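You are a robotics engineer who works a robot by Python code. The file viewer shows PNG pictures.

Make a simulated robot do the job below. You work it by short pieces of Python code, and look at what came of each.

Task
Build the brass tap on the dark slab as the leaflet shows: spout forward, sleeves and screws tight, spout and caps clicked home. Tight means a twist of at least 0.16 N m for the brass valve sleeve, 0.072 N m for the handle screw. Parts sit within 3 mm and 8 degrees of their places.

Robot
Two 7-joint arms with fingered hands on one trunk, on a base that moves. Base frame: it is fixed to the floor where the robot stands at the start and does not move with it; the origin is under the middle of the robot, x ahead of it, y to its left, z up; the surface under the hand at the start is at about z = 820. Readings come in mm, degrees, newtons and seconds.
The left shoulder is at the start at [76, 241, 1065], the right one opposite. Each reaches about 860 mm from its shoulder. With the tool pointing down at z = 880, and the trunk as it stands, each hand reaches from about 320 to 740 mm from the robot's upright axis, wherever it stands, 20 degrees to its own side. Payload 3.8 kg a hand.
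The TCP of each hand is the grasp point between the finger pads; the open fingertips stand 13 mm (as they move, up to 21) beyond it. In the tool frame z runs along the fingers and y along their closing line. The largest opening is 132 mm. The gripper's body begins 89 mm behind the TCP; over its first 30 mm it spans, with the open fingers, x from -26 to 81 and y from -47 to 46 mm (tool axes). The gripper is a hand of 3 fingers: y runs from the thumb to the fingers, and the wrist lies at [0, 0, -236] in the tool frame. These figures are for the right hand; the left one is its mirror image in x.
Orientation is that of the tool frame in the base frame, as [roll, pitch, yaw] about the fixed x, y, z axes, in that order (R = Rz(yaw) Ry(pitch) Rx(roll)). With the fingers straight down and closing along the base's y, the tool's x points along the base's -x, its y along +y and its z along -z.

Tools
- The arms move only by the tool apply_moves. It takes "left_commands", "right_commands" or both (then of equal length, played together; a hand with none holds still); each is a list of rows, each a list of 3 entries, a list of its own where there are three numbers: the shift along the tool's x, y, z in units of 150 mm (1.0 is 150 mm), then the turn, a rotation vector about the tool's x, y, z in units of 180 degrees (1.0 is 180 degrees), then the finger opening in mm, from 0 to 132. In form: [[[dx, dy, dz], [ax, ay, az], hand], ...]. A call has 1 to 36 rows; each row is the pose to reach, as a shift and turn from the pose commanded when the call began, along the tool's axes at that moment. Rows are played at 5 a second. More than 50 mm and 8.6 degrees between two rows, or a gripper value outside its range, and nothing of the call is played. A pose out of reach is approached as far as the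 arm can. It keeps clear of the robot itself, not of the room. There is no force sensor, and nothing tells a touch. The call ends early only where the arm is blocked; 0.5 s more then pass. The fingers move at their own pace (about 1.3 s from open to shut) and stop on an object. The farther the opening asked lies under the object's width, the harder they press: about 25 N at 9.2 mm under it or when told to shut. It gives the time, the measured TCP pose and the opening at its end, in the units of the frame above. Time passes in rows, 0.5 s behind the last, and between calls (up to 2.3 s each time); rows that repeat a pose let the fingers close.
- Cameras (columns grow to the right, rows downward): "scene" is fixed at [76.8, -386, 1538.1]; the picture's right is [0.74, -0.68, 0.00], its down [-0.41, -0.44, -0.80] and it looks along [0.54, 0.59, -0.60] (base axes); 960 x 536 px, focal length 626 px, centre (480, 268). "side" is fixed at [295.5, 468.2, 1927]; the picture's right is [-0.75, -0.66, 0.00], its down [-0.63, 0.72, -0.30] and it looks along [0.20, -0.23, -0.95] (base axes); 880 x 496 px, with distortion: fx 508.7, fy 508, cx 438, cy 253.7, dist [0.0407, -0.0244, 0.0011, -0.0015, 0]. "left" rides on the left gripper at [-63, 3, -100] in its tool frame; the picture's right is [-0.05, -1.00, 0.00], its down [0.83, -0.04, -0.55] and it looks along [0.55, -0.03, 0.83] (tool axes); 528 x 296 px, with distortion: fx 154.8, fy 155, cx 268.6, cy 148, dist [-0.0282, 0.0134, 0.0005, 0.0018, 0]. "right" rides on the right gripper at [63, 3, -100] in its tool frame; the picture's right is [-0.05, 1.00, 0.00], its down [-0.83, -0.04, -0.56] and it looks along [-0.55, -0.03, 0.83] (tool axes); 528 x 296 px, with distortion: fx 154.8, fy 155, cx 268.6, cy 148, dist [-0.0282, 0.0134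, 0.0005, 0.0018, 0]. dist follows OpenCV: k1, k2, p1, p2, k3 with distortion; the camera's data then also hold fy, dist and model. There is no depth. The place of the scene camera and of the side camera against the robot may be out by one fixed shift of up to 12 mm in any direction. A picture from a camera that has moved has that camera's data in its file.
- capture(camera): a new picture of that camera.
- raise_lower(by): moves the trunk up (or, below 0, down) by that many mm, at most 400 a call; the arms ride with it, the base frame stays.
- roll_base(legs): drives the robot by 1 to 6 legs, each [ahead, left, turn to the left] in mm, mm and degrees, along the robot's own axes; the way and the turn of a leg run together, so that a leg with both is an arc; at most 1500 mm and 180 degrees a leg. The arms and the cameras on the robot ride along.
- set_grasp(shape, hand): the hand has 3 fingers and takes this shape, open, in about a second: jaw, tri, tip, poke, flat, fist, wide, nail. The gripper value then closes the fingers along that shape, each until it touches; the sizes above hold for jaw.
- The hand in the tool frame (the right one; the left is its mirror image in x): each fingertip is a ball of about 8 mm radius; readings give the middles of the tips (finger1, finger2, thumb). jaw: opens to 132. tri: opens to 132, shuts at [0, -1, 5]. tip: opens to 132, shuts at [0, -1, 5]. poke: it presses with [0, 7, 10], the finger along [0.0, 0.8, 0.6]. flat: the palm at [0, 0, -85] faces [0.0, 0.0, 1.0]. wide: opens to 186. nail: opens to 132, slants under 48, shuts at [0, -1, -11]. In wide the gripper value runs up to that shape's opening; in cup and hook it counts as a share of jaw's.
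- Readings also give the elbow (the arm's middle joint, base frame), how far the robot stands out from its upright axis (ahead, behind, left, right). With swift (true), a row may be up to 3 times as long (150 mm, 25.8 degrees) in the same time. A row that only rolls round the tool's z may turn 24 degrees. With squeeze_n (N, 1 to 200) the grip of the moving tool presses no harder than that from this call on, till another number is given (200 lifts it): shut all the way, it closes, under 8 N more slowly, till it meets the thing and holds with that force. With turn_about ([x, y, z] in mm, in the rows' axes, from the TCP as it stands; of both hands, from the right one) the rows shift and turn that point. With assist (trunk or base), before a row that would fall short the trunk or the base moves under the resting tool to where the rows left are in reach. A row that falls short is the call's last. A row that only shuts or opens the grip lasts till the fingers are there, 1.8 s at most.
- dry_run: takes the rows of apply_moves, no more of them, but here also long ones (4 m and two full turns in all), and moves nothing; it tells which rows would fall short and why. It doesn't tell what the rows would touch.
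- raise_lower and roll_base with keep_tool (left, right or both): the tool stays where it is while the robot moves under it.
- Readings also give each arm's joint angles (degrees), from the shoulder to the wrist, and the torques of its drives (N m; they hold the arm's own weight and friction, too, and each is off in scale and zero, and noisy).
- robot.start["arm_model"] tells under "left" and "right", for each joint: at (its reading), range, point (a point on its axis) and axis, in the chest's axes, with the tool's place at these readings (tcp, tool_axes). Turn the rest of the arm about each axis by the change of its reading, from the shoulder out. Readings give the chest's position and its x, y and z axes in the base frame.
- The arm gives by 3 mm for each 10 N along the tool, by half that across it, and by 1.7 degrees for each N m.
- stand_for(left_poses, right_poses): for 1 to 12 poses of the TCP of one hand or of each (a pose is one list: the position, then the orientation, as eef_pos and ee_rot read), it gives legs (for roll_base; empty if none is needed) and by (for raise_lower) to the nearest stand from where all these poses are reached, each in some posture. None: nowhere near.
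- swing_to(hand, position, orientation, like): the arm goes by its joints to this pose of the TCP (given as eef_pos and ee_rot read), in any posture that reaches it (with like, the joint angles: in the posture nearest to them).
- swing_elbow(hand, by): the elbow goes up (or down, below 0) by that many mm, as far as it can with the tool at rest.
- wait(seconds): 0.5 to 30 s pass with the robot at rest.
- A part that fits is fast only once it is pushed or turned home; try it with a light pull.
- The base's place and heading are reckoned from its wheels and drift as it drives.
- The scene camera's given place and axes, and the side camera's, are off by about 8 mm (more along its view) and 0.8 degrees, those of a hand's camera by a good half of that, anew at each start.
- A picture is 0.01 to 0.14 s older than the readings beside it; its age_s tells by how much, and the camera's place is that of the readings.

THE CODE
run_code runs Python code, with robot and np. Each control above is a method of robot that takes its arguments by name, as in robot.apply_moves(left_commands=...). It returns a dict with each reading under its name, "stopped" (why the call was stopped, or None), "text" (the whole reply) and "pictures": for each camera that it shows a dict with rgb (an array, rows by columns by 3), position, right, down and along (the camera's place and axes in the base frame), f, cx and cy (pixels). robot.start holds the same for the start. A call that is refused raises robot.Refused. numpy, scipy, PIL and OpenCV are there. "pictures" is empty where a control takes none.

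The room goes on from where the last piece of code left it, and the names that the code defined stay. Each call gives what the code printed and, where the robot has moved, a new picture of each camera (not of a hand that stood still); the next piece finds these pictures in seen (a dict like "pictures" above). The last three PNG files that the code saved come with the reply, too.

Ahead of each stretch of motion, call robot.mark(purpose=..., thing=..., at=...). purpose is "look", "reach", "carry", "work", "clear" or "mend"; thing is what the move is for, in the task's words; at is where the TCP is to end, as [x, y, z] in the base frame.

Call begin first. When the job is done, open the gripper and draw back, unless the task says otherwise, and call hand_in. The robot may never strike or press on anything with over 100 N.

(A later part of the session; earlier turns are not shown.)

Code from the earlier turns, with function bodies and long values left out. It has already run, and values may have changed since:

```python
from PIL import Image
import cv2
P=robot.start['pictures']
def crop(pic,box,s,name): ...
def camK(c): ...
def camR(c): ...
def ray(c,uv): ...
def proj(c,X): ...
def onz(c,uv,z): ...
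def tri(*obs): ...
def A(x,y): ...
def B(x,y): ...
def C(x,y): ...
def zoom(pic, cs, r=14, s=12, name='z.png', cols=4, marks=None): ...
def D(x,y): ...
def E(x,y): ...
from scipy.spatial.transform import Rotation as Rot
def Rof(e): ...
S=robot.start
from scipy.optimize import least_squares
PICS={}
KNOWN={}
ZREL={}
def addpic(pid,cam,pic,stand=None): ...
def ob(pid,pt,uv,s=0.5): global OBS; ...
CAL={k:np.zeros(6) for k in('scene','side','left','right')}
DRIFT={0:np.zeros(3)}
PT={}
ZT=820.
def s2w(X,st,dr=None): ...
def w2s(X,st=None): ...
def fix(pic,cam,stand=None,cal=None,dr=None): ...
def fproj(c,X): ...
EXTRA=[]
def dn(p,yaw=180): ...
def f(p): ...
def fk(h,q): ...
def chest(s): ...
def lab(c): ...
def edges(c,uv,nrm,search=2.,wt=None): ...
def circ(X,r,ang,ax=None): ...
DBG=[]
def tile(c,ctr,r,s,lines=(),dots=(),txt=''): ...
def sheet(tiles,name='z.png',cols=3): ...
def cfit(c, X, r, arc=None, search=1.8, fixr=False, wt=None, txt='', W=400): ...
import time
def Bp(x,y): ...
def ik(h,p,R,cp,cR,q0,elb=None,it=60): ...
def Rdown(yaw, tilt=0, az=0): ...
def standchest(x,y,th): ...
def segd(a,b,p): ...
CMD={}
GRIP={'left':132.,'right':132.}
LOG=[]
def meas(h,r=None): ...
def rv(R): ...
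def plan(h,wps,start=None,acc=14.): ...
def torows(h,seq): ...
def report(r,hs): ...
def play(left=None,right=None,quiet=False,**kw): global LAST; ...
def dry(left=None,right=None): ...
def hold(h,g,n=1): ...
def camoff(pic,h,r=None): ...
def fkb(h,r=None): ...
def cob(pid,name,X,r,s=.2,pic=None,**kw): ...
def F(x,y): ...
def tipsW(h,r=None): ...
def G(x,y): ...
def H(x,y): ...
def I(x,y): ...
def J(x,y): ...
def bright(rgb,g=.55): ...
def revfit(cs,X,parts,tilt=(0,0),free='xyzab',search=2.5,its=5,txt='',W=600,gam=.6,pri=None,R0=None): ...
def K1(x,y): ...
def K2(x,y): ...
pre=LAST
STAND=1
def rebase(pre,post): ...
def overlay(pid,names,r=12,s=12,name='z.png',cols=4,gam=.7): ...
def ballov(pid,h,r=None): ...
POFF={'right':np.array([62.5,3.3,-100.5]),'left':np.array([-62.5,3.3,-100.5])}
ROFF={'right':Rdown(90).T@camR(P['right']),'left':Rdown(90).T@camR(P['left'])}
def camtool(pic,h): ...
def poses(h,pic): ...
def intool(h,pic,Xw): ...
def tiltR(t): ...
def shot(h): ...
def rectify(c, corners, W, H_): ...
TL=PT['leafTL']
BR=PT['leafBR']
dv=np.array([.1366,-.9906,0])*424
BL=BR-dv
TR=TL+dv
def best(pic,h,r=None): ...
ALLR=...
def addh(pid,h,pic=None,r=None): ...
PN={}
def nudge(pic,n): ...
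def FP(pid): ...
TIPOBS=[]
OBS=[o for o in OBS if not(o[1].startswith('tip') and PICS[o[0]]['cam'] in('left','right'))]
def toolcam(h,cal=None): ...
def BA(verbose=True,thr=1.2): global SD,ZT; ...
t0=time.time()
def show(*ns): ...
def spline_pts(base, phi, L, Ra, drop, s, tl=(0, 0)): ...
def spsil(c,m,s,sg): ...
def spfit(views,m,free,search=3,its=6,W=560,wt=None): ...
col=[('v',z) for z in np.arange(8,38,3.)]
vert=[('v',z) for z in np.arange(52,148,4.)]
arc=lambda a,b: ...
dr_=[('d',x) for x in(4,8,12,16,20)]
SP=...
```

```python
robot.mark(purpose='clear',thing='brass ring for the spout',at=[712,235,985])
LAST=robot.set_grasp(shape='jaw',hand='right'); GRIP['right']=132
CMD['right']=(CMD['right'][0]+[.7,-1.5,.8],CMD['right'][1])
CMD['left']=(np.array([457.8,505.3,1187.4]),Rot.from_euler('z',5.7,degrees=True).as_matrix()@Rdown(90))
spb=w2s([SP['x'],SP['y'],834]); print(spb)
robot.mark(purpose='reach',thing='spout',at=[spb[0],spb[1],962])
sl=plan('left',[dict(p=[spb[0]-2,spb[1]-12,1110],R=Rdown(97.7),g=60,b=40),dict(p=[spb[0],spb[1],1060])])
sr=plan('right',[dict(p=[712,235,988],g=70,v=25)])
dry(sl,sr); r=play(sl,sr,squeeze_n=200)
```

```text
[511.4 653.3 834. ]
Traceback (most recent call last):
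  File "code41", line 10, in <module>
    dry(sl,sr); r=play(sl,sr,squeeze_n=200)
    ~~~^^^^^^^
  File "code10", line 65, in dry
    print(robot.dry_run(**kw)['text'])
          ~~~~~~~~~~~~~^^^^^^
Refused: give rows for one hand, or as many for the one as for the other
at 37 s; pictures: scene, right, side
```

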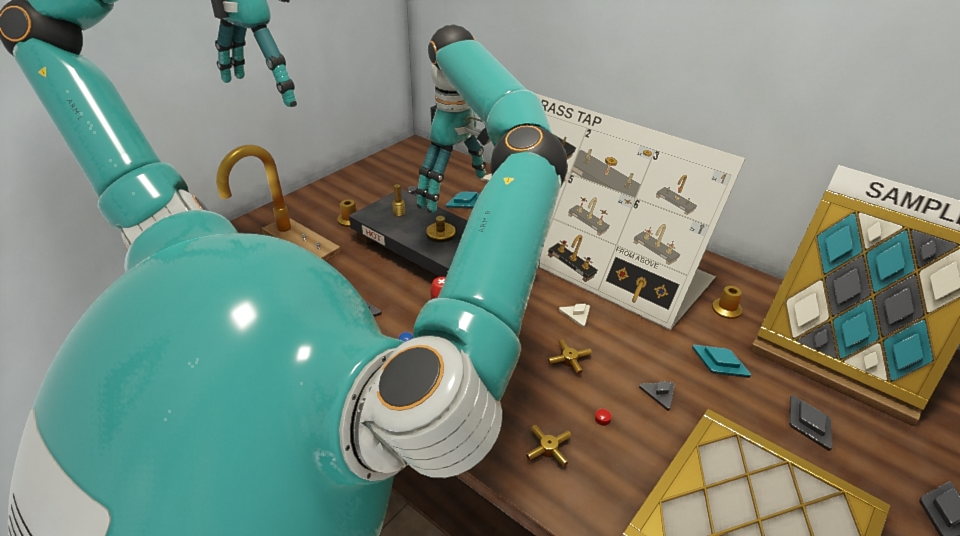

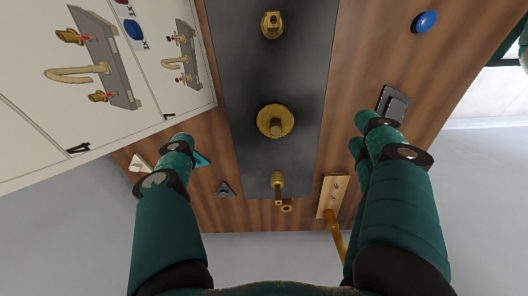

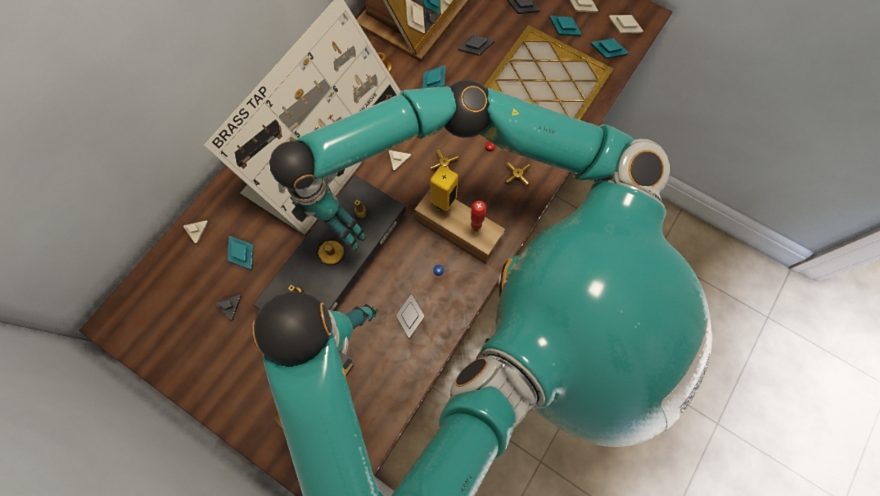

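```python
def dry(left=None,right=None):
    seqs={h:list(s) for h,s in(('left',left),('right',right)) if s}; N=max(len(s) for s in seqs.values()); kw={}
    idx=np.unique(np.linspace(0,N-1,min(36,N)).round().astype(int))
    for h,s in seqs.items(): s+=[s[-1]]*(N-len(s)); kw[h+'_commands']=torows(h,[s[i] for i in idx])
    t=robot.dry_run(**kw)['text']; print('\n'.join(l for l in t.split('\n') if 'fingertips at' not in l)); return t.startswith('every row')
def predict(h,seq,step=2,q=None):
    c_,R_=chest(LAST); q=np.array(LAST[h+'_joint angles'],float) if q is None else q; out=[]
    for p,R,g in list(seq[step-1::step])+[seq[-1]]:
        q,err,W=ik(h,p,R,c_,R_,q); out.append((q,err,W))
    for q,err,W in out[::max(1,len(out)//4)][:-1]+out[-1:]: print('  pred',h,'elb',W[3].round(),'q',q.round(),'err',round(err,1))
    return q
predict('left',sl)
if dry(sl,sr): r=play(sl,sr,squeeze_n=200)
```

```text
pred left elb [ 233.  644. 1267.] q [ 53. 131.  15. 103. -39. 115. -53.] err 0.0
  pred left elb [ 238.  665. 1239.] q [ 61. 125.   2. 103. -48. 115. -59.] err 0.0
  pred left elb [ 231.  669. 1232.] q [ 68. 126. -17. 100. -55. 109. -71.] err 0.0
  pred left elb [ 220.  666. 1234.] q [ 70. 129. -29. 103. -55. 100. -75.] err 0.0
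  pred left elb [ 219.  666. 1235.] q [ 71. 129. -30. 104. -56.  99. -75.] err 0.0
every row is in reach
left t=38.9 p=[ 511.4  651.8 1061.9] err=[ 0.  -1.5  1.9] rerr=[0.09, 0.11, -0.2] w=59.3 elb=[216.7, 659.1, 1244.8]
   q=[65.8, 130.9, -27.4, 103.2, -53.6, 96.8, -76.6] tips=[[-12.1, 37.4, 4.9], [12.0, 37.8, 5.2], [0.4, -39.8, 3.7]]
   tq=[3.45, 10.77, 5.2, -2.57, -0.05, 0.02, -0.01]
right t=38.9 p=[710.  234.4 987.5] err=[-2.  -0.6 -0.5] rerr=[-0.07, -0.21, -0.1] w=70.2 elb=[617.2, -48.0, 1182.7]
   q=[132.3, 35.1, -76.6, 77.0, 106.5, -96.2, -110.2] tips=[[11.1, 42.9, 4.7], [-12.1, 43.4, 4.6], [0.0, -44.4, 4.2]]
   tq=[16.21, 5.29, 6.61, -2.31, -0.08, 0.13, 0.14]
at 39 s; pictures: scene, right, left, side
```

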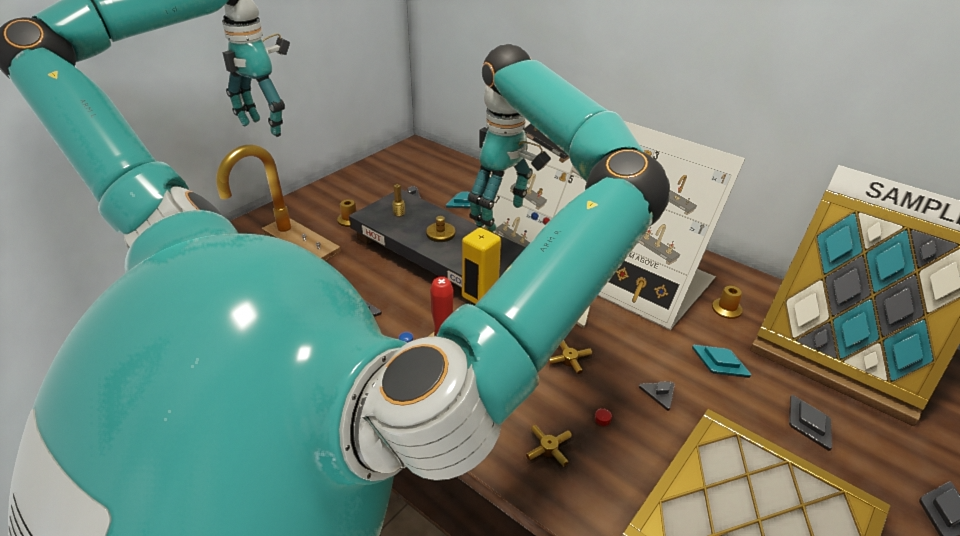

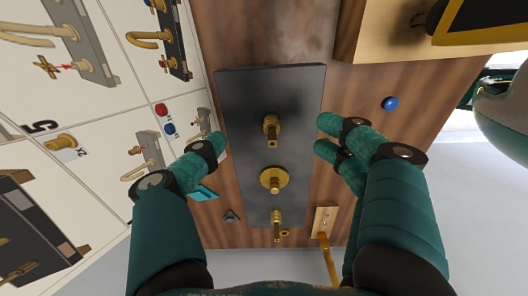

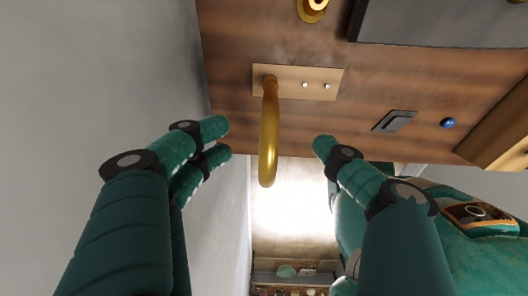

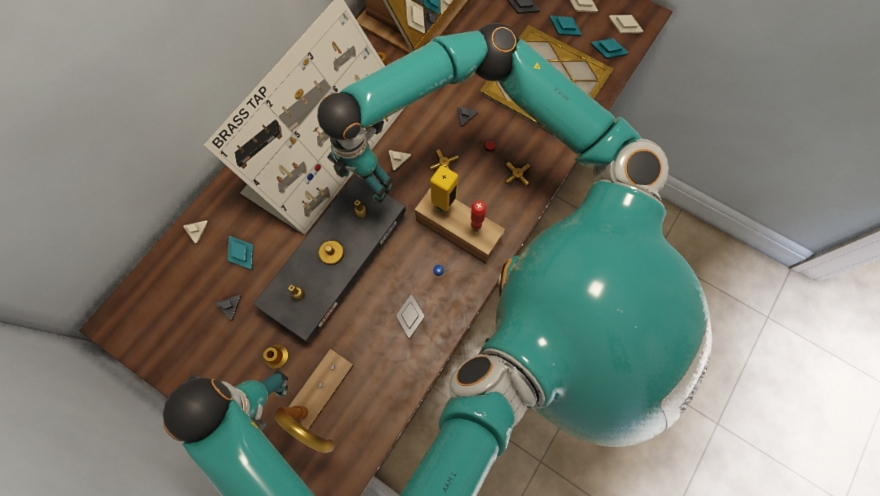

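```python
addh('left9','left',seen['left']); addh('right9','right',seen['right']); addpic('scene9','scene',seen['scene']); addpic('side9','side',seen['side']); poses('left',seen['left'])
overlay('left9',['screw1','screw2','boardc','boardd','blue','tabFL','slabFL','sleeveL_top','blkb','blk'],name='a.png')
overlay('right9',['mid_top','cold_top','hot_top','sleeveL_top','blue','boardc','boardd','slabBR','slabFL','blk3','tabFL'],name='b.png')
def ballt(h,pic=None,r=None):
    c=toolcam(h); pic=seen[h] if pic is None else pic; r=LAST if r is None else r; T=[]
    for t in r[h+'_fingertips']:
        X=np.array(t); u=proj(c,X); T.append(tile(dict(c,rgb=bright(pic['rgb'],.7)),u,16,12,[proj(c,circ(X,8,np.arange(0,361,10),Rot.align_vectors([(X-c['position'])],[[0,0,1]])[0].as_matrix()))],txt=f'{h} {u}'))
    return T
sheet(ballt('left')+ballt('right')+[t.resize((396,396)) for t in ballov('scene9','left')],'c.png')
```

```text
left cam [ 512.6  653.3 1061. ] read [ 511.4  651.8 1061.9] fk [ 512.8  652.1 1061.2] cmd [ 511.4  653.3 1060. ] | rot vs cmd [[0.15, 0.22, -0.28], [0.09, 0.11, -0.2], [0.09, 0.12, -0.2]]
at 39 s; pictures: a.png, b.png, c.png
```

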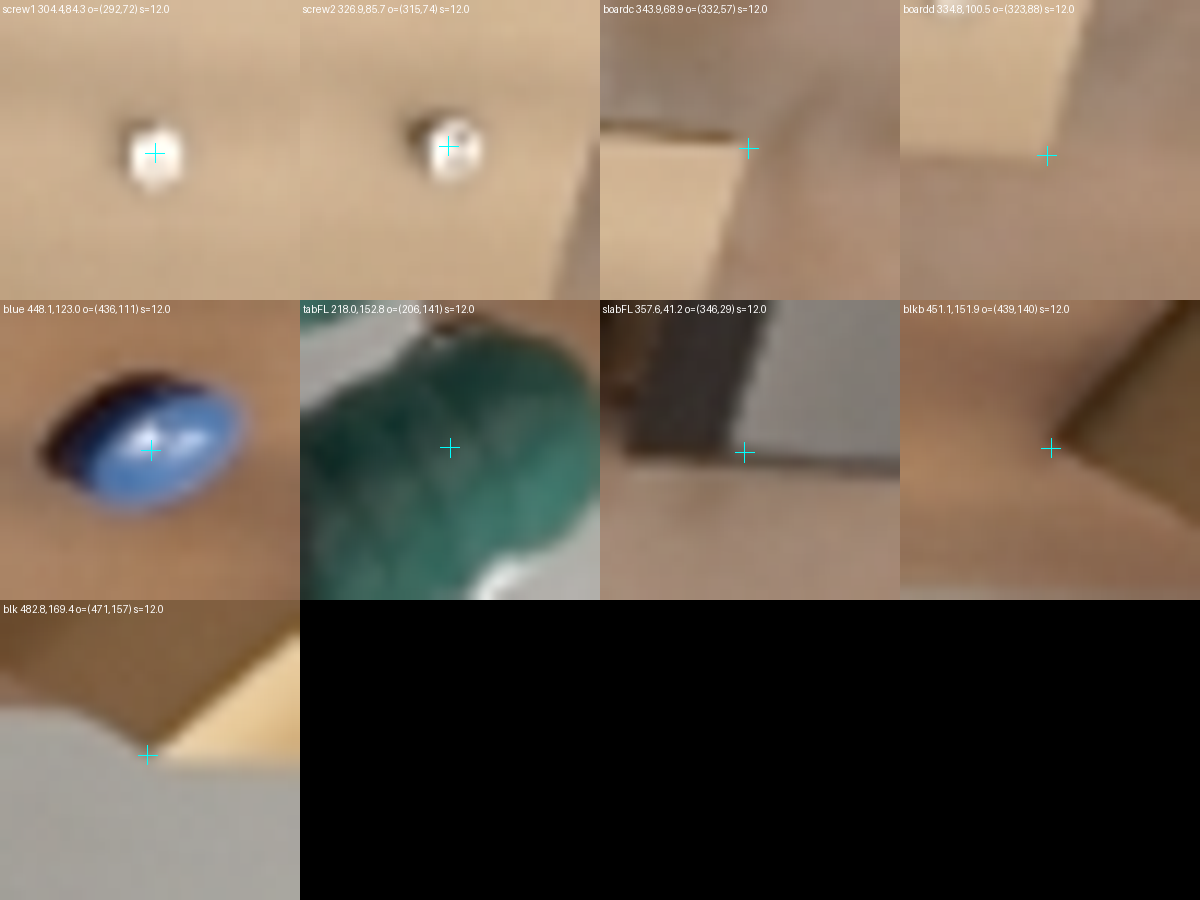

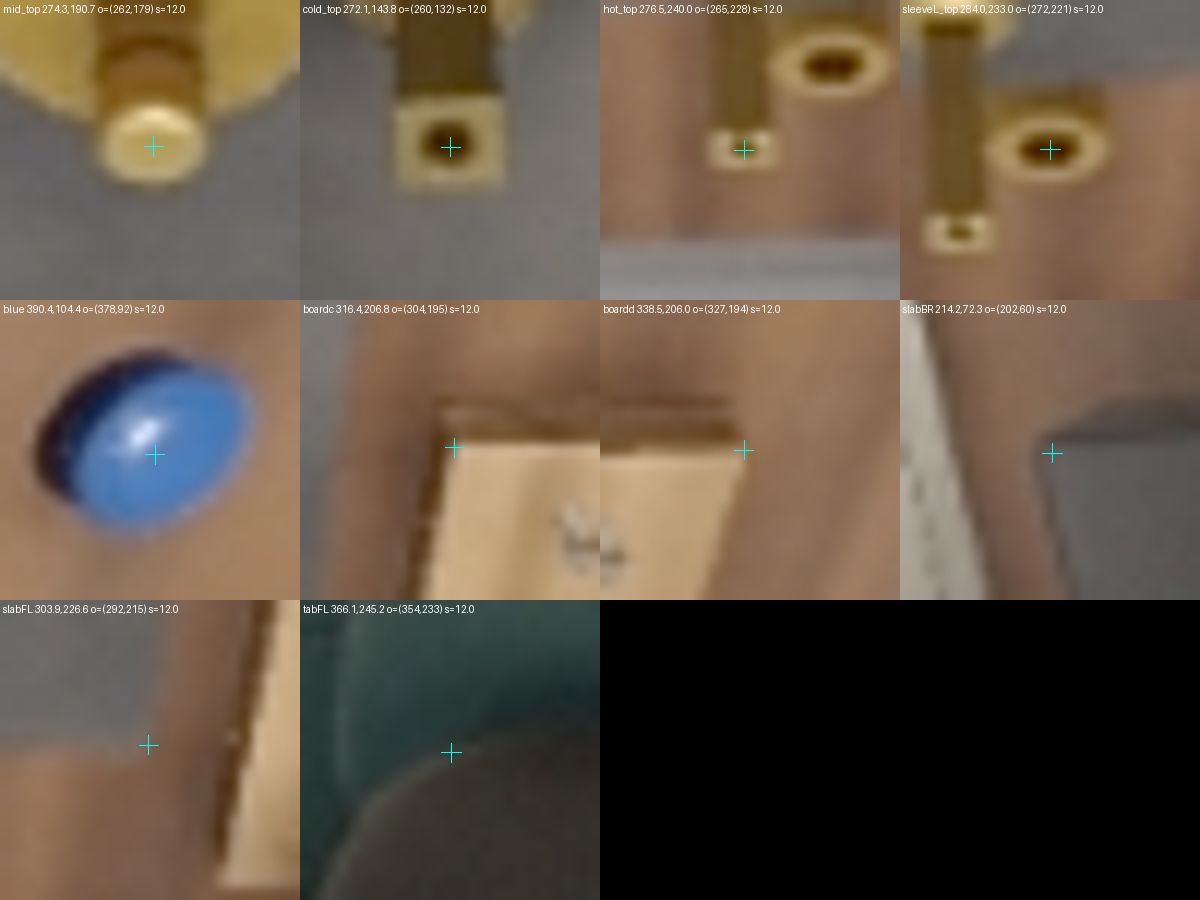

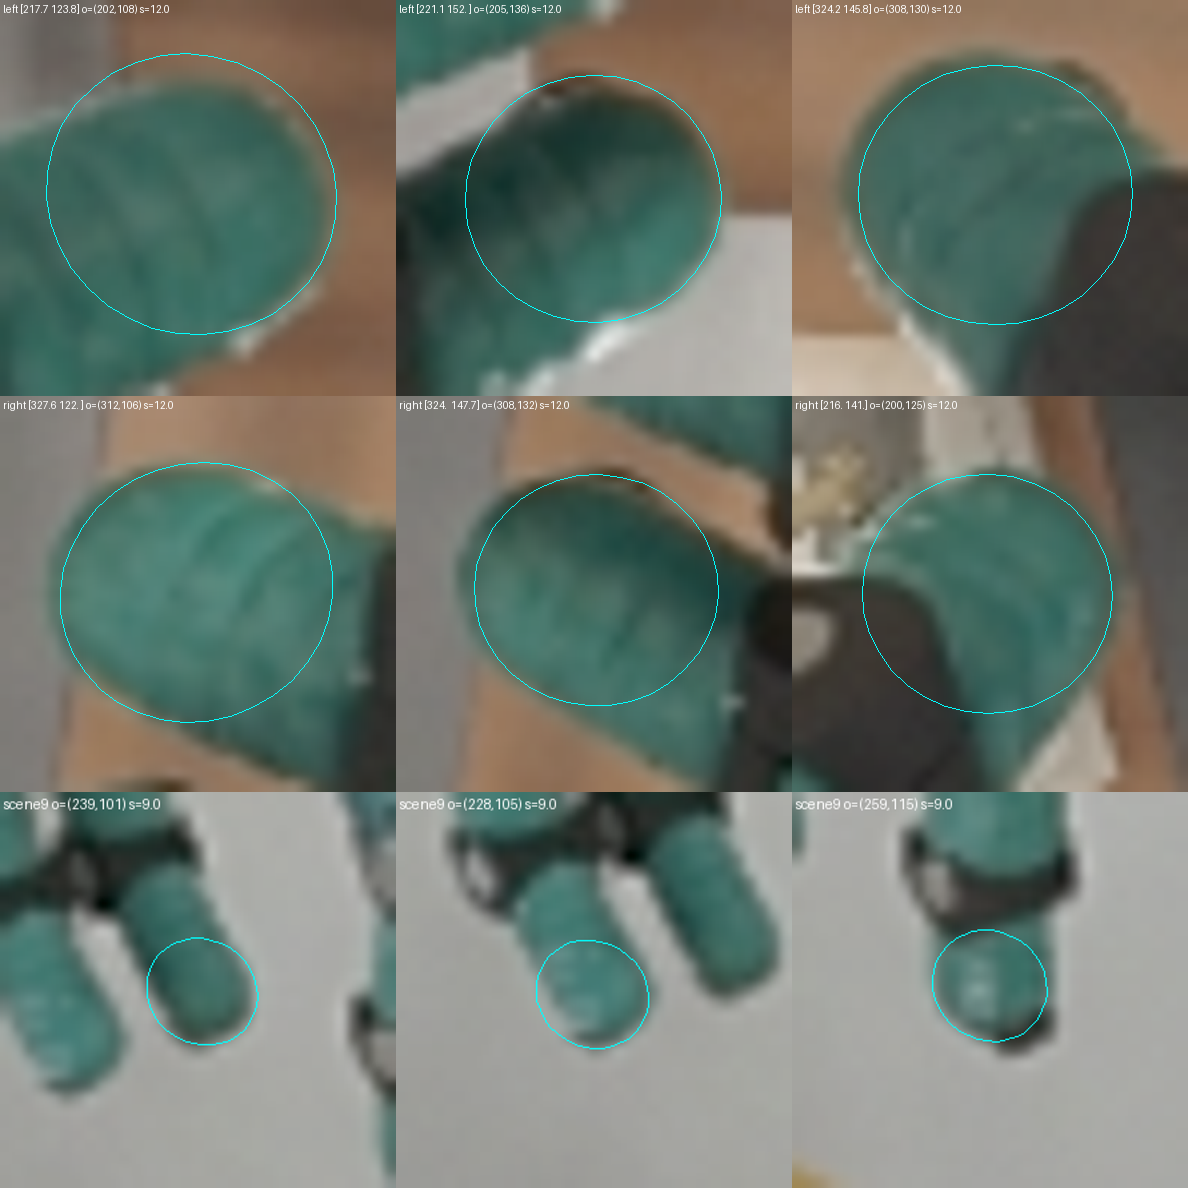

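```python
def off(pid,d,s=.4,sc_=12):
    c=FP(pid); us={n:proj(c,PT[n])+np.array(v[:2])/sc_ for n,v in d.items()}
    for n,u in us.items(): ob(pid,n,u,d[n][2] if len(d[n])>2 else s)
off('left9',{'screw1':(1,4),'screw2':(7,3),'boardc':(0,-4),'boardd':(4,5),'blue':(14,0,.8),'slabFL':(-16,0,.8),'blkb':(0,-6,.6),'blk':(0,3,.5)})
off('right9',{'mid_top':(0,-3),'cold_top':(-2,-3,.3),'hot_top':(0,-1),'sleeveL_top':(-1,0),'blue':(5,-7,.8),'boardc':(-4,-4),'boardd':(0,3),'slabBR':(-20,-8,.8),'slabFL':(0,10,.8)})
tl=toolcam('left');tr=toolcam('right')
for h,c,ds in[('left',tl,[(2,16),(5,0),(-6,-4)]),('right',tr,[(-24,0),(-26,0),(-3,0)])]:
    for t,d in zip(LAST[h+'_fingertips'],ds): TIPOBS.append((h,np.array(t),proj(c,t)+np.array(d)/12,1.0))
for i,X in enumerate([meas('left')[0]+meas('left')[1]@np.array(t) for t in LAST['left_fingertips']]):
    KNOWN[f'tip9left{i}']=(X,1.,1); PT[f'tip9left{i}']=s2w(X,1)[0]; ob('scene9',f'tip9left{i}',proj(FP('scene9'),PT[f'tip9left{i}'])+np.array([(0,-2),(5,0),(5,2)][i])/12,.7)
DBG.clear()
for pid in('scene9','side9'): cob(pid,'ringC',PT['mid_top']-[0,0,25],25,wt=(-1,-1,0),s=.3,W=300)
cob('right9','ringC',PT['mid_top']-[0,0,25],25.2,arc=(35,325),wt=(-1,-1,0),s=.5,W=300)
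EXTRA.append(lambda X:(X('ringC')-X('mid_top'))[:2]/.4)
BA(); show('hot_top','mid_top','cold_top','ringC','sleeveL_top','screw1','screw2','boardc','slabFL')
SP=spfit([(FP('scene8'),col+vert+arc(0,180)+dr_),(FP('right4'),col+vert+arc(0,180)+dr_),(FP('left9'),col[3:]+vert+arc(0,90)),(FP('side9'),arc(30,150))],SP,['x','y','phi','L','Ra','rt','rc'],W=400)
sheet(DBG,'a.png',4); print(w2s([SP['x'],SP['y'],834]))
```

```text
scene9 ringC [440.3 230.1] [684.  370.5 889.9] 27.23 0.14
side9 ringC [330.4 251.5] [686.2 373.4 889.9] 25.42 0.09
right9 ringC [273.8 178.7] [687.  370.9 889.9] 26.63 0.15
scene [-3.6, -0.09, -1.45, -0.38, 0.71, -0.34] sd [1.91, 1.67, 1.27, 0.1, 0.12, 0.08]
side [3.5, 5.1, -3.2, -0.13, -0.21, 0.26] sd [2.58, 2.42, 1.73, 0.12, 0.13, 0.12]
left [-1.01, -1.85, 7.96, -0.01, -0.22, -0.43] sd [0.49, 0.5, 0.65, 0.15, 0.12, 0.11]
right [-1.8, 1.1, -1.12, -0.35, -0.07, 0.36] sd [0.35, 0.3, 0.48, 0.07, 0.09, 0.09]
ZT 821.2 0.8 {1: [-4.13, -1.28, 0.11]} chi2 187 n 310
  res scene0 slabFL [-0.4  1.2]
  res side0 slabFL [-1.7 -0.5]
  res right0 blkb [-1.5 -0.2]
  res right0 triC [-1.4 -1.4]
hot_top w [671.8 482.8 942.5] sd [0.9 0.9 0.6] stand [676.6 483.1 942.5]
mid_top w [686.5 373.5 915.2] sd [0.7 0.8 0.7] stand [691.  373.8 915.2]
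cold_top w [701.1 264.3 942.5] sd [0.7 0.8 0.6] stand [705.4 264.6 942.5]
ringC w [686.5 373.4 887.9] sd [0.8 0.8 0.9] stand [691.1 373.7 887.9]
sleeveL_top w [633.1 609.3 862.9] sd [1.2 1.2 1. ] stand [638.1 609.7 862.9]
screw1 w [516.4 588.1 844.6] sd [1.1 0.9 0.8] stand [521.4 588.7 844.6]
screw2 w [522.3 545.1 844.6] sd [1.1 0.9 0.8] stand [527.2 545.8 844.6]
boardc w [555.4 522.4 834.3] sd [1.  0.9 0.7] stand [560.2 523.  834.3]
slabFL w [594.4 540.9 880.4] sd [1.1 1.1 1. ] stand [599.4 541.4 880.4]
{'x': 506.2, 'y': 652.5, 'z': 834.0, 'phi': 187.7, 'L': 138.8, 'Ra': 50.4, 'rt': 10.2, 'rc': 13.9, 'a': 0.0, 'b': 0.0} 0.21
[511.3 653.2 834. ]
at 39 s; pictures: a.png
```

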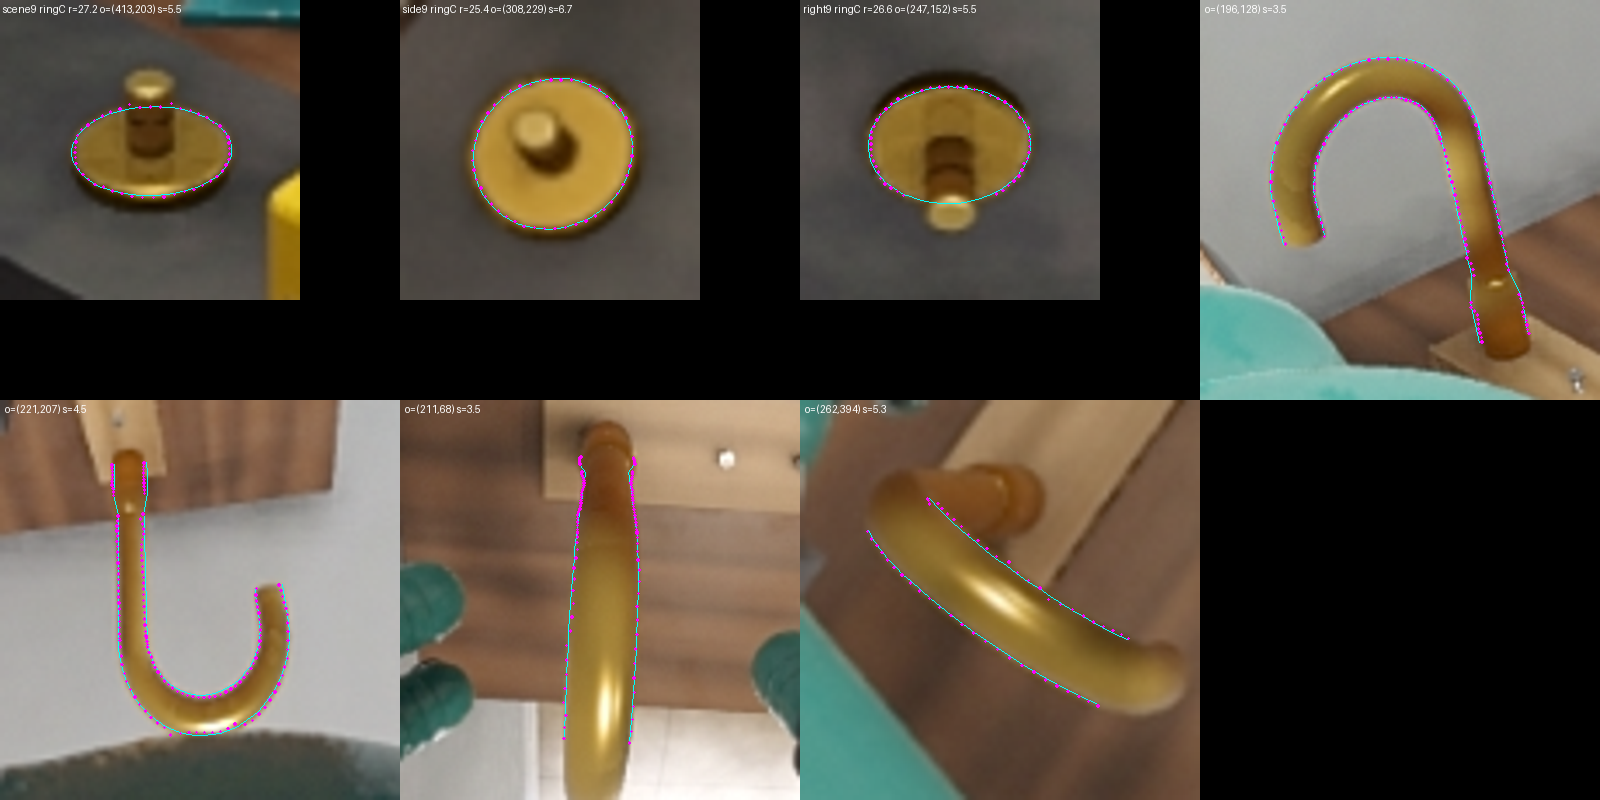

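```python
CMD['left']=(CMD['left'][0]+[.6,-.8,1.4],Rot.from_euler('z',-.22,degrees=True).as_matrix()@CMD['left'][1])
sl=plan('left',[dict(p=[511.6,650.8,1030],R=Rdown(97.7),g=50),dict(p=[511.6,650.8,962],v=28)],acc=10); predict('left',sl)
r=play(sl); pre_g=shot('left'); addh('left10','left',pre_g); poses('left',pre_g)
r=play(hold('left',0,2))
```

```text
pred left elb [ 215.  657. 1246.] q [ 67. 132. -31. 106. -54.  93. -77.] err 0.0
  pred left elb [ 213.  658. 1245.] q [ 67. 132. -38. 111. -56.  85. -76.] err 0.0
  pred left elb [ 215.  660. 1242.] q [ 66. 132. -42. 114. -58.  79. -76.] err 0.0
  pred left elb [ 216.  660. 1242.] q [ 66. 132. -43. 115. -58.  79. -76.] err 0.0
left t=40.7 p=[511.4 650.9 961.1] err=[-0.2  0.1 -0.9] rerr=[0.01, -0.1, 0.2] w=50.0 elb=[215.0, 659.9, 1241.8]
   q=[66.3, 131.5, -43.2, 114.6, -58.2, 78.4, -75.5] tips=[[-12.6, 33.3, 5.3], [12.5, 32.7, 5.1], [0.1, -34.3, 4.6]]
   tq=[2.82, 9.82, 5.23, -2.41, -0.13, -0.06, 0.03]
left cam [511.4 652.7 959.6] read [511.4 650.9 961.1] fk [512.1 651.9 960.1] cmd [511.6 650.8 962. ] | rot vs cmd [[0.0, -0.01, 0.08], [0.01, -0.1, 0.2], [-0.02, -0.08, 0.17]]
left t=43.0 p=[511.5 650.9 960.6] err=[-0.1  0.1 -1.4] rerr=[0.01, -0.1, 0.2] w=11.1 elb=[215.0, 659.9, 1241.8]
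   q=[66.3, 131.5, -43.2, 114.7, -58.2, 78.3, -75.5] tips=[[-12.0, 10.5, 4.1], [11.9, 13.8, 5.3], [-0.6, -14.6, 4.2]]
   tq=[2.86, 10.0, 5.64, -2.82, -0.13, 0.11, 0.01]
at 43 s; pictures: scene, left, side
```

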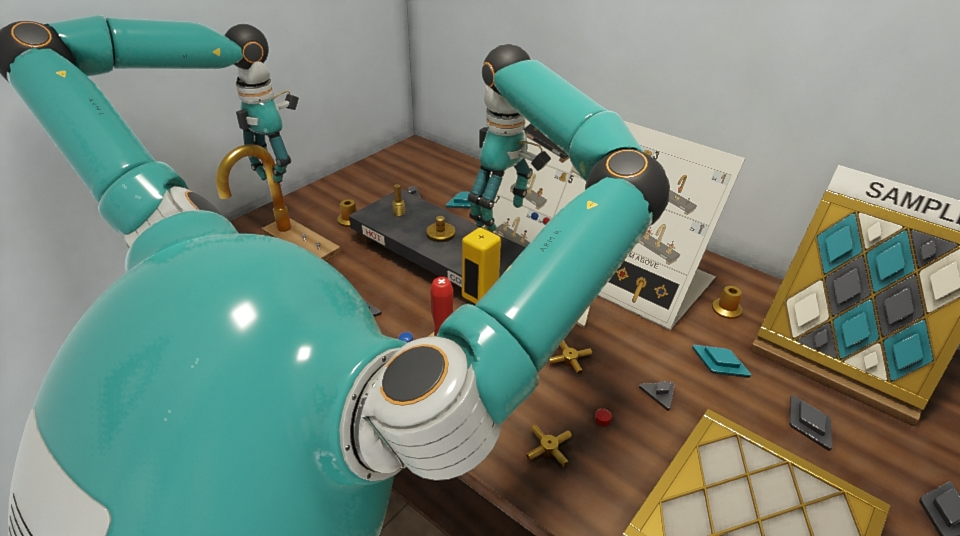

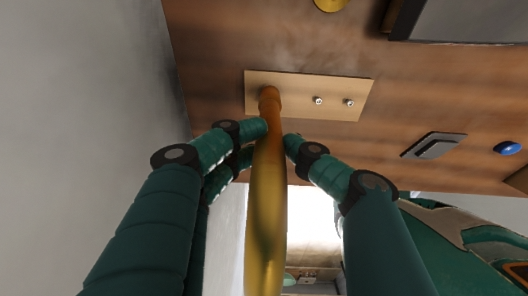

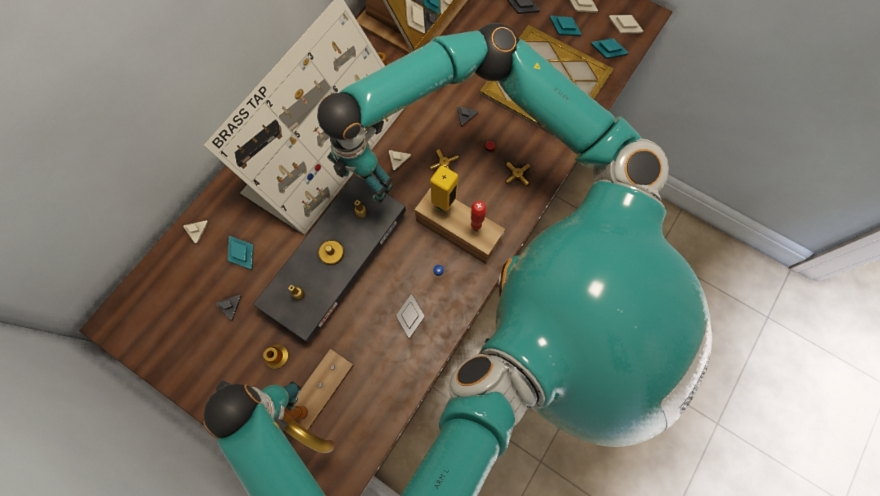

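```python
g1=seen['left']; g1r=LAST
robot.mark(purpose='carry',thing='spout',at=[691,371,1015])
p,R=CMD['left']
r=play(plan('left',[dict(p=p+[0,0,55],v=13)],acc=6))
```

```text
left t=44.8 p=[ 508.   650.4 1015.4] err=[-3.6 -0.4 -1.6] rerr=[0.04, -0.3, 0.1] w=11.0 elb=[211.8, 654.8, 1248.1]
   q=[67.6, 133.0, -36.6, 109.9, -54.4, 87.3, -76.8] tips=[[-12.0, 10.5, 4.1], [12.1, 13.9, 6.4], [-0.2, -13.1, 3.7]]
   tq=[2.95, 10.04, 6.03, -3.5, -0.04, 0.11, -0.01]
at 45 s; pictures: scene, left, side
```

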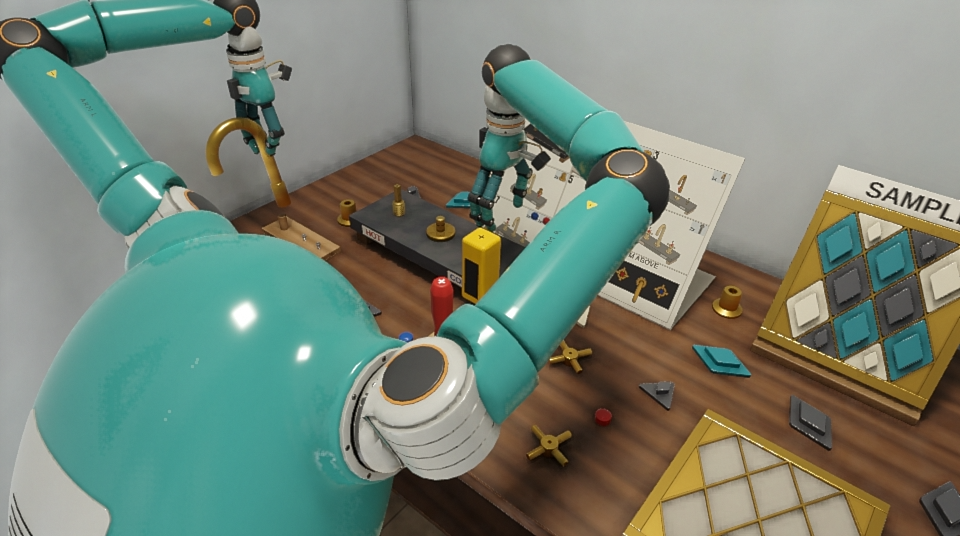

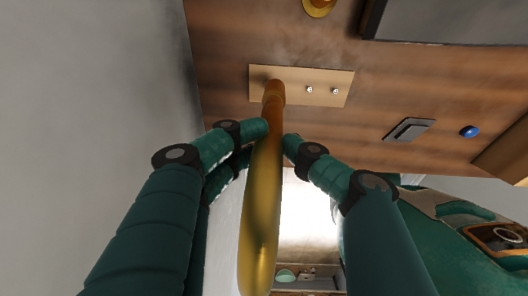

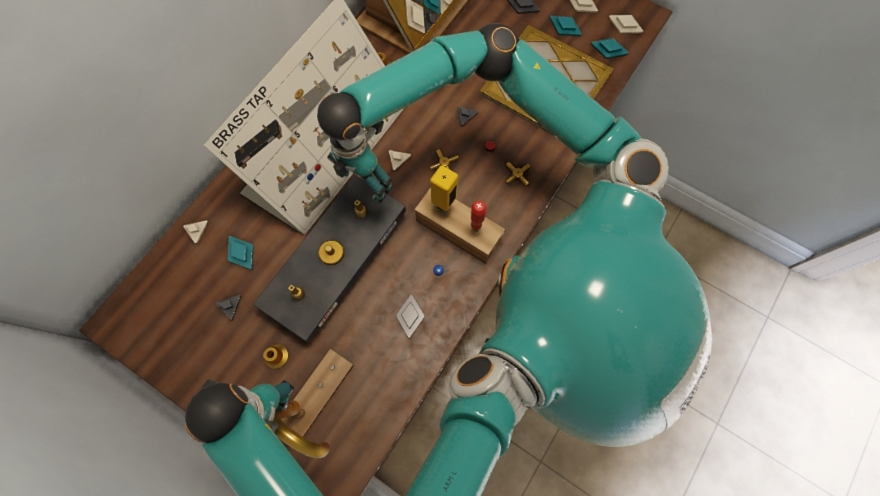

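```python
DBG.clear()
cl=addh('left11','left',seen['left']); cs_=fix(seen['scene'],'scene'); cd_=fix(seen['side'],'side'); poses('left',seen['left'])
vert1=[('v',z) for z in np.arange(52,105,4.)]
m=dict(SP,x=SP['x']+8,y=SP['y']-3,z=889,a=-2,b=-5)
FREE=['x','y','z','phi','a','b']
m1=spfit([(cs_,col+vert1+arc(60,180)+dr_),(cl,col[3:]+vert1+arc(0,90)),(cd_,arc(60,150))],m,FREE,search=4,its=8)
sheet(DBG,'a.png',2); DBG.clear()
cl2=fix(best(shot('left'),'left'),'left'); cs2=fix(shot('scene'),'scene')
m2=spfit([(cs2,col+vert1+arc(60,180)+dr_),(cl2,col[3:]+vert1+arc(0,90)),(cd_,arc(60,150))],m1,FREE,search=2)
crop(seen['scene'],(255,170,335,260),10,'b.png')
```

```text
left cam [ 509.4  651.4 1015.4] read [ 508.   650.4 1015.4] fk [ 509.5  651.2 1015.8] cmd [ 511.6  650.8 1017. ] | rot vs cmd [[-0.0, -0.18, 0.06], [0.04, -0.3, 0.1], [-0.0, -0.29, 0.1]]
{'x': 513.8, 'y': 646.3, 'z': 890.7, 'phi': 186.3, 'L': 138.8, 'Ra': 50.4, 'rt': 10.2, 'rc': 13.9, 'a': -2.6, 'b': -4.8} 0.14
{'x': 513.9, 'y': 646.3, 'z': 890.7, 'phi': 186.2, 'L': 138.8, 'Ra': 50.4, 'rt': 10.2, 'rc': 13.9, 'a': -2.6, 'b': -4.8} 0.14
at 45 s; pictures: a.png, b.png
```

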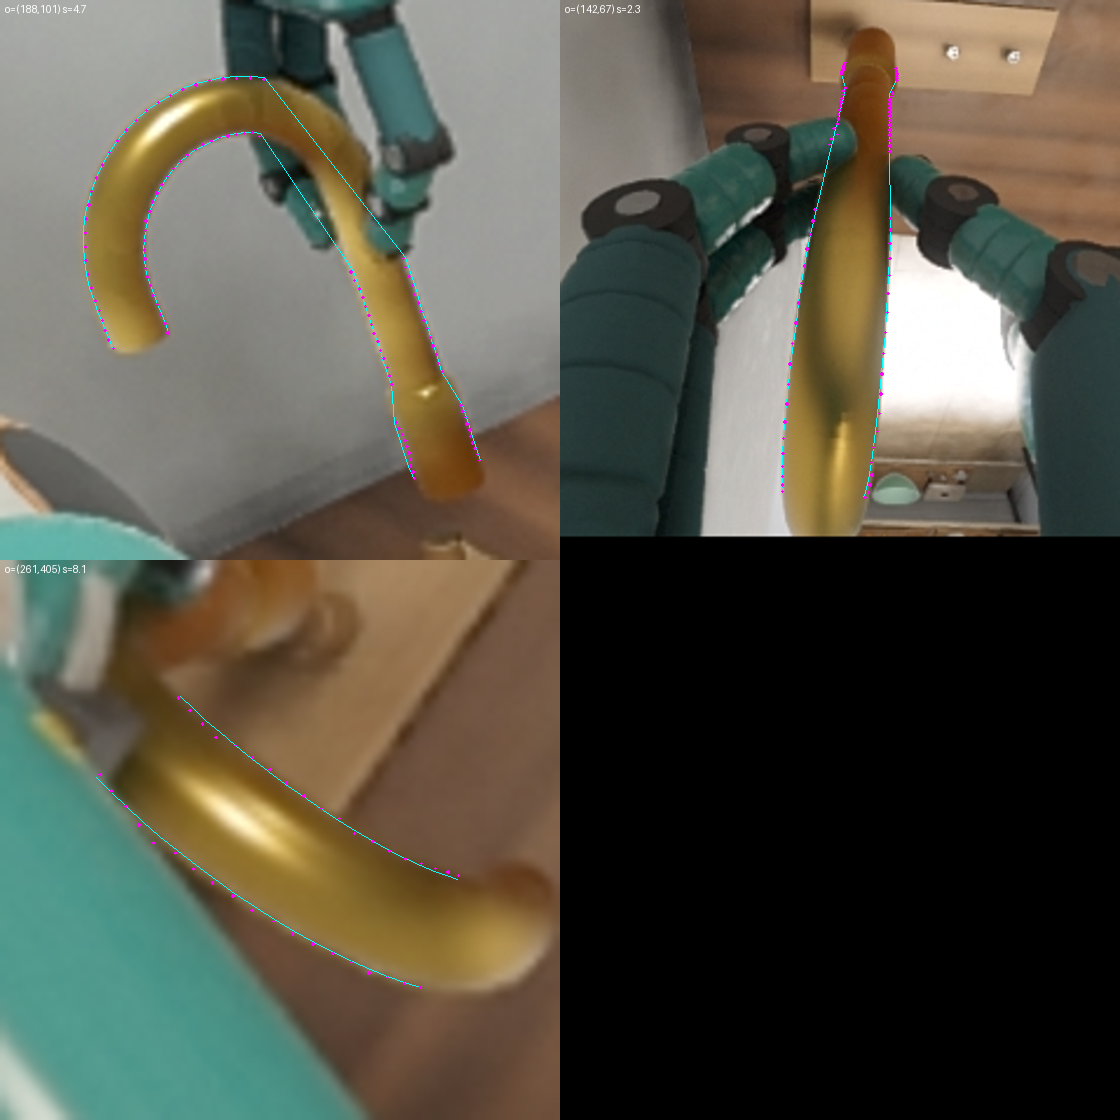

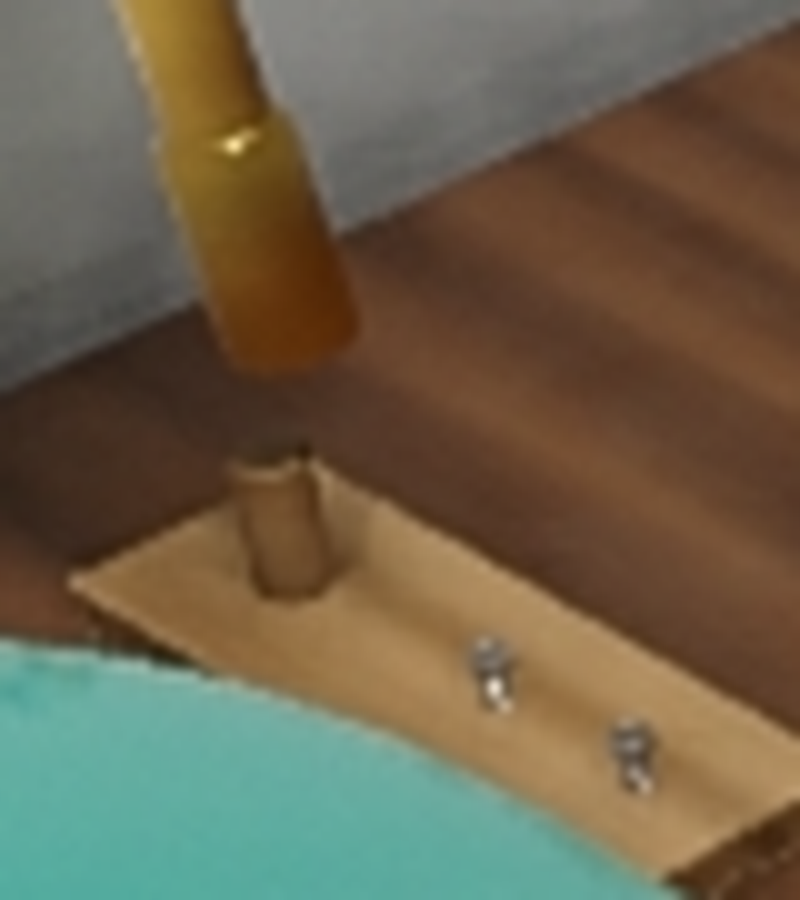

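```python
def bestpose(h,pic,r=None):
    p1,R1=camtool(pic,h); p2,R2=meas(h,r); return (p1+p2)/2,R1@Rot.from_rotvec(np.radians(rv(R1.T@R2))/2).as_matrix()
RW=lambda: Rot.from_euler('z',DRIFT[STAND][2],degrees=True).as_matrix()
def Rz(a): return Rot.from_euler('z',a,degrees=True).as_matrix()
def objtool(tp,Xw,Rw): return tp[1].T@(w2s(Xw)-tp[0]),tp[1].T@RW().T@Rw
def toolfor(ot,Xw,Rw): R=RW().T@Rw@ot[1].T; return w2s(Xw)-R@ot[0],R
tp=bestpose('left',seen['left'])
spo=objtool(tp,[m2['x'],m2['y'],m2['z']],tiltR((m2['a'],m2['b']))@Rz(m2['phi']))
d=PT['hot_top']-PT['cold_top']; SLAB=np.degrees(np.arctan2(d[1],d[0])); print(spo[0],SLAB)
pt,Rt=toolfor(spo,np.r_[PT['mid_top'][:2],930],Rz(SLAB+90)); print(pt)
p,R=CMD['left']
sl=plan('left',[dict(p=p+[10,-20,45],b=30,v=32),dict(p=[615,440,pt[2]+12],R=Rt,b=70,v=36),dict(p=pt,v=30)],acc=7); print(len(sl)); predict('left',sl)
if dry(sl): r=play(sl)
```

```text
[ -9.1  -5.2 124.7] 97.6193833736232
[ 691.3  372.1 1055.1]
16
  pred left elb [ 216.  658. 1246.] q [ 66. 132. -32. 108. -54.  90. -75.] err 0.0
  pred left elb [ 271.  642. 1267.] q [ 35. 131.   7. 104. -49.  94. -63.] err 0.0
  pred left elb [ 364.  570. 1302.] q [  2. 147.  39.  94. -41.  90. -51.] err 0.0
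  pred left elb [ 443.  581. 1222.] q [-37. 147.  90.  86. -61. 101. -36.] err 32.5
  pred left elb [ 444.  581. 1221.] q [-37. 147.  90.  87. -62. 100. -36.] err 42.1
every row is in reach
left t=49.1 p=[ 693.1  372.6 1053.2] err=[ 1.8  0.5 -1.9] rerr=[-0.12, 0.12, 0.14] w=10.9 elb=[500.0, 562.6, 1222.0]
   q=[137.3, 63.9, -82.7, 86.6, -64.0, 105.6, -31.4] tips=[[-12.0, 10.5, 4.1], [12.1, 13.9, 6.4], [-0.2, -13.1, 3.7]]
   tq=[13.78, 2.91, 6.79, -1.85, -0.02, 0.19, 0.01]
at 49 s; pictures: scene, left, side
```

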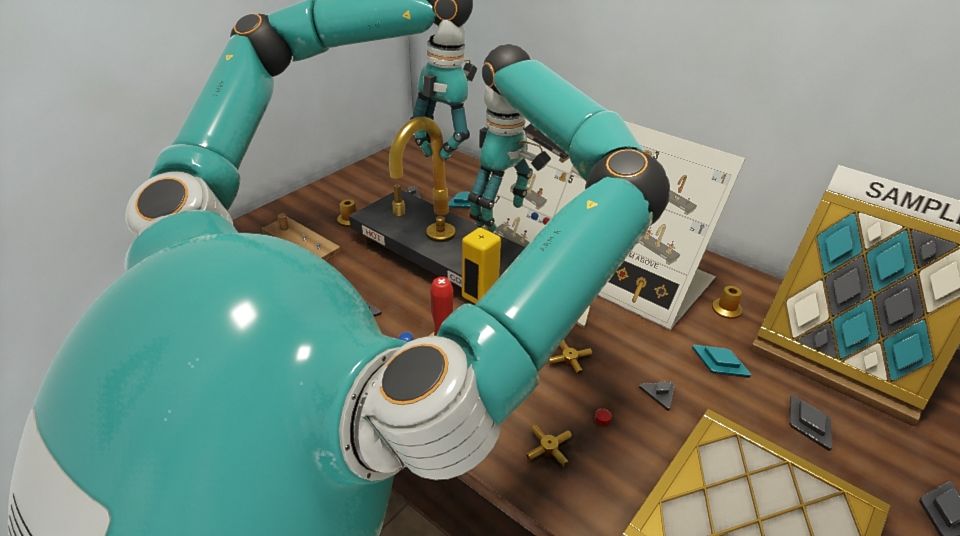

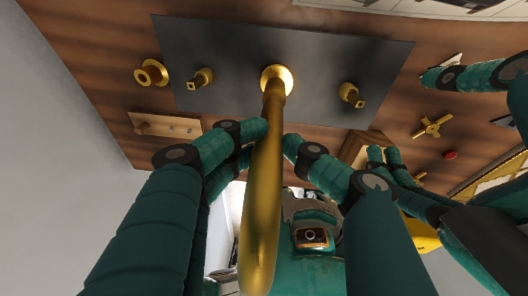

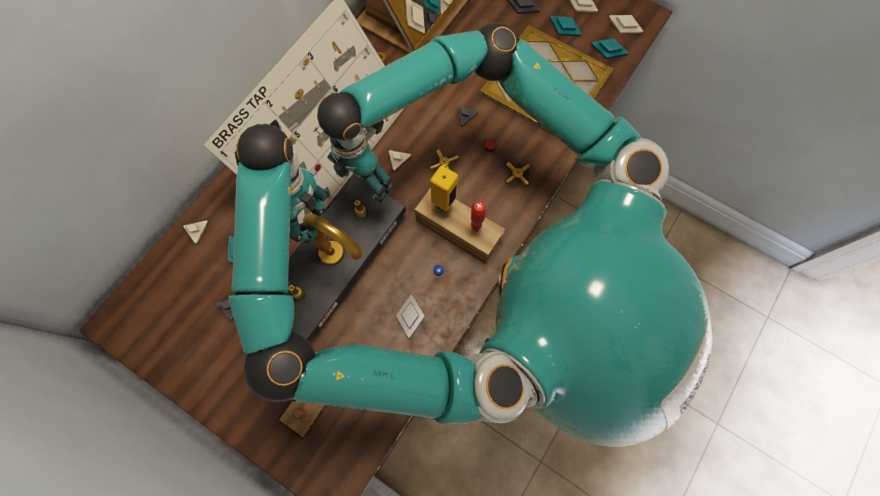

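```python
cl=addh('left12','left',seen['left']); cr=addh('right12','right'); cs_=fix(seen['scene'],'scene'); cd_=fix(seen['side'],'side'); poses('left',seen['left'])
overlay('left12',['hot_top','cold_top','sleeveL_top','screw1','screw2','h2','red','slabBR'],name='a.png')
overlay('right12',['mid_top','cold_top','ringC','boardc'],name='b.png')
crop(bright(cr['rgb'],.8),(220,150,330,296),7,'c.png')
```

```text
left cam [ 692.6  374.3 1053.4] read [ 693.1  372.6 1053.2] fk [ 693.   373.5 1053.1] cmd [ 691.3  372.1 1055.1] | rot vs cmd [[-0.24, 0.21, 0.16], [-0.12, 0.12, 0.14], [-0.28, 0.03, 0.31]]
at 49 s; pictures: a.png, b.png, c.png
```

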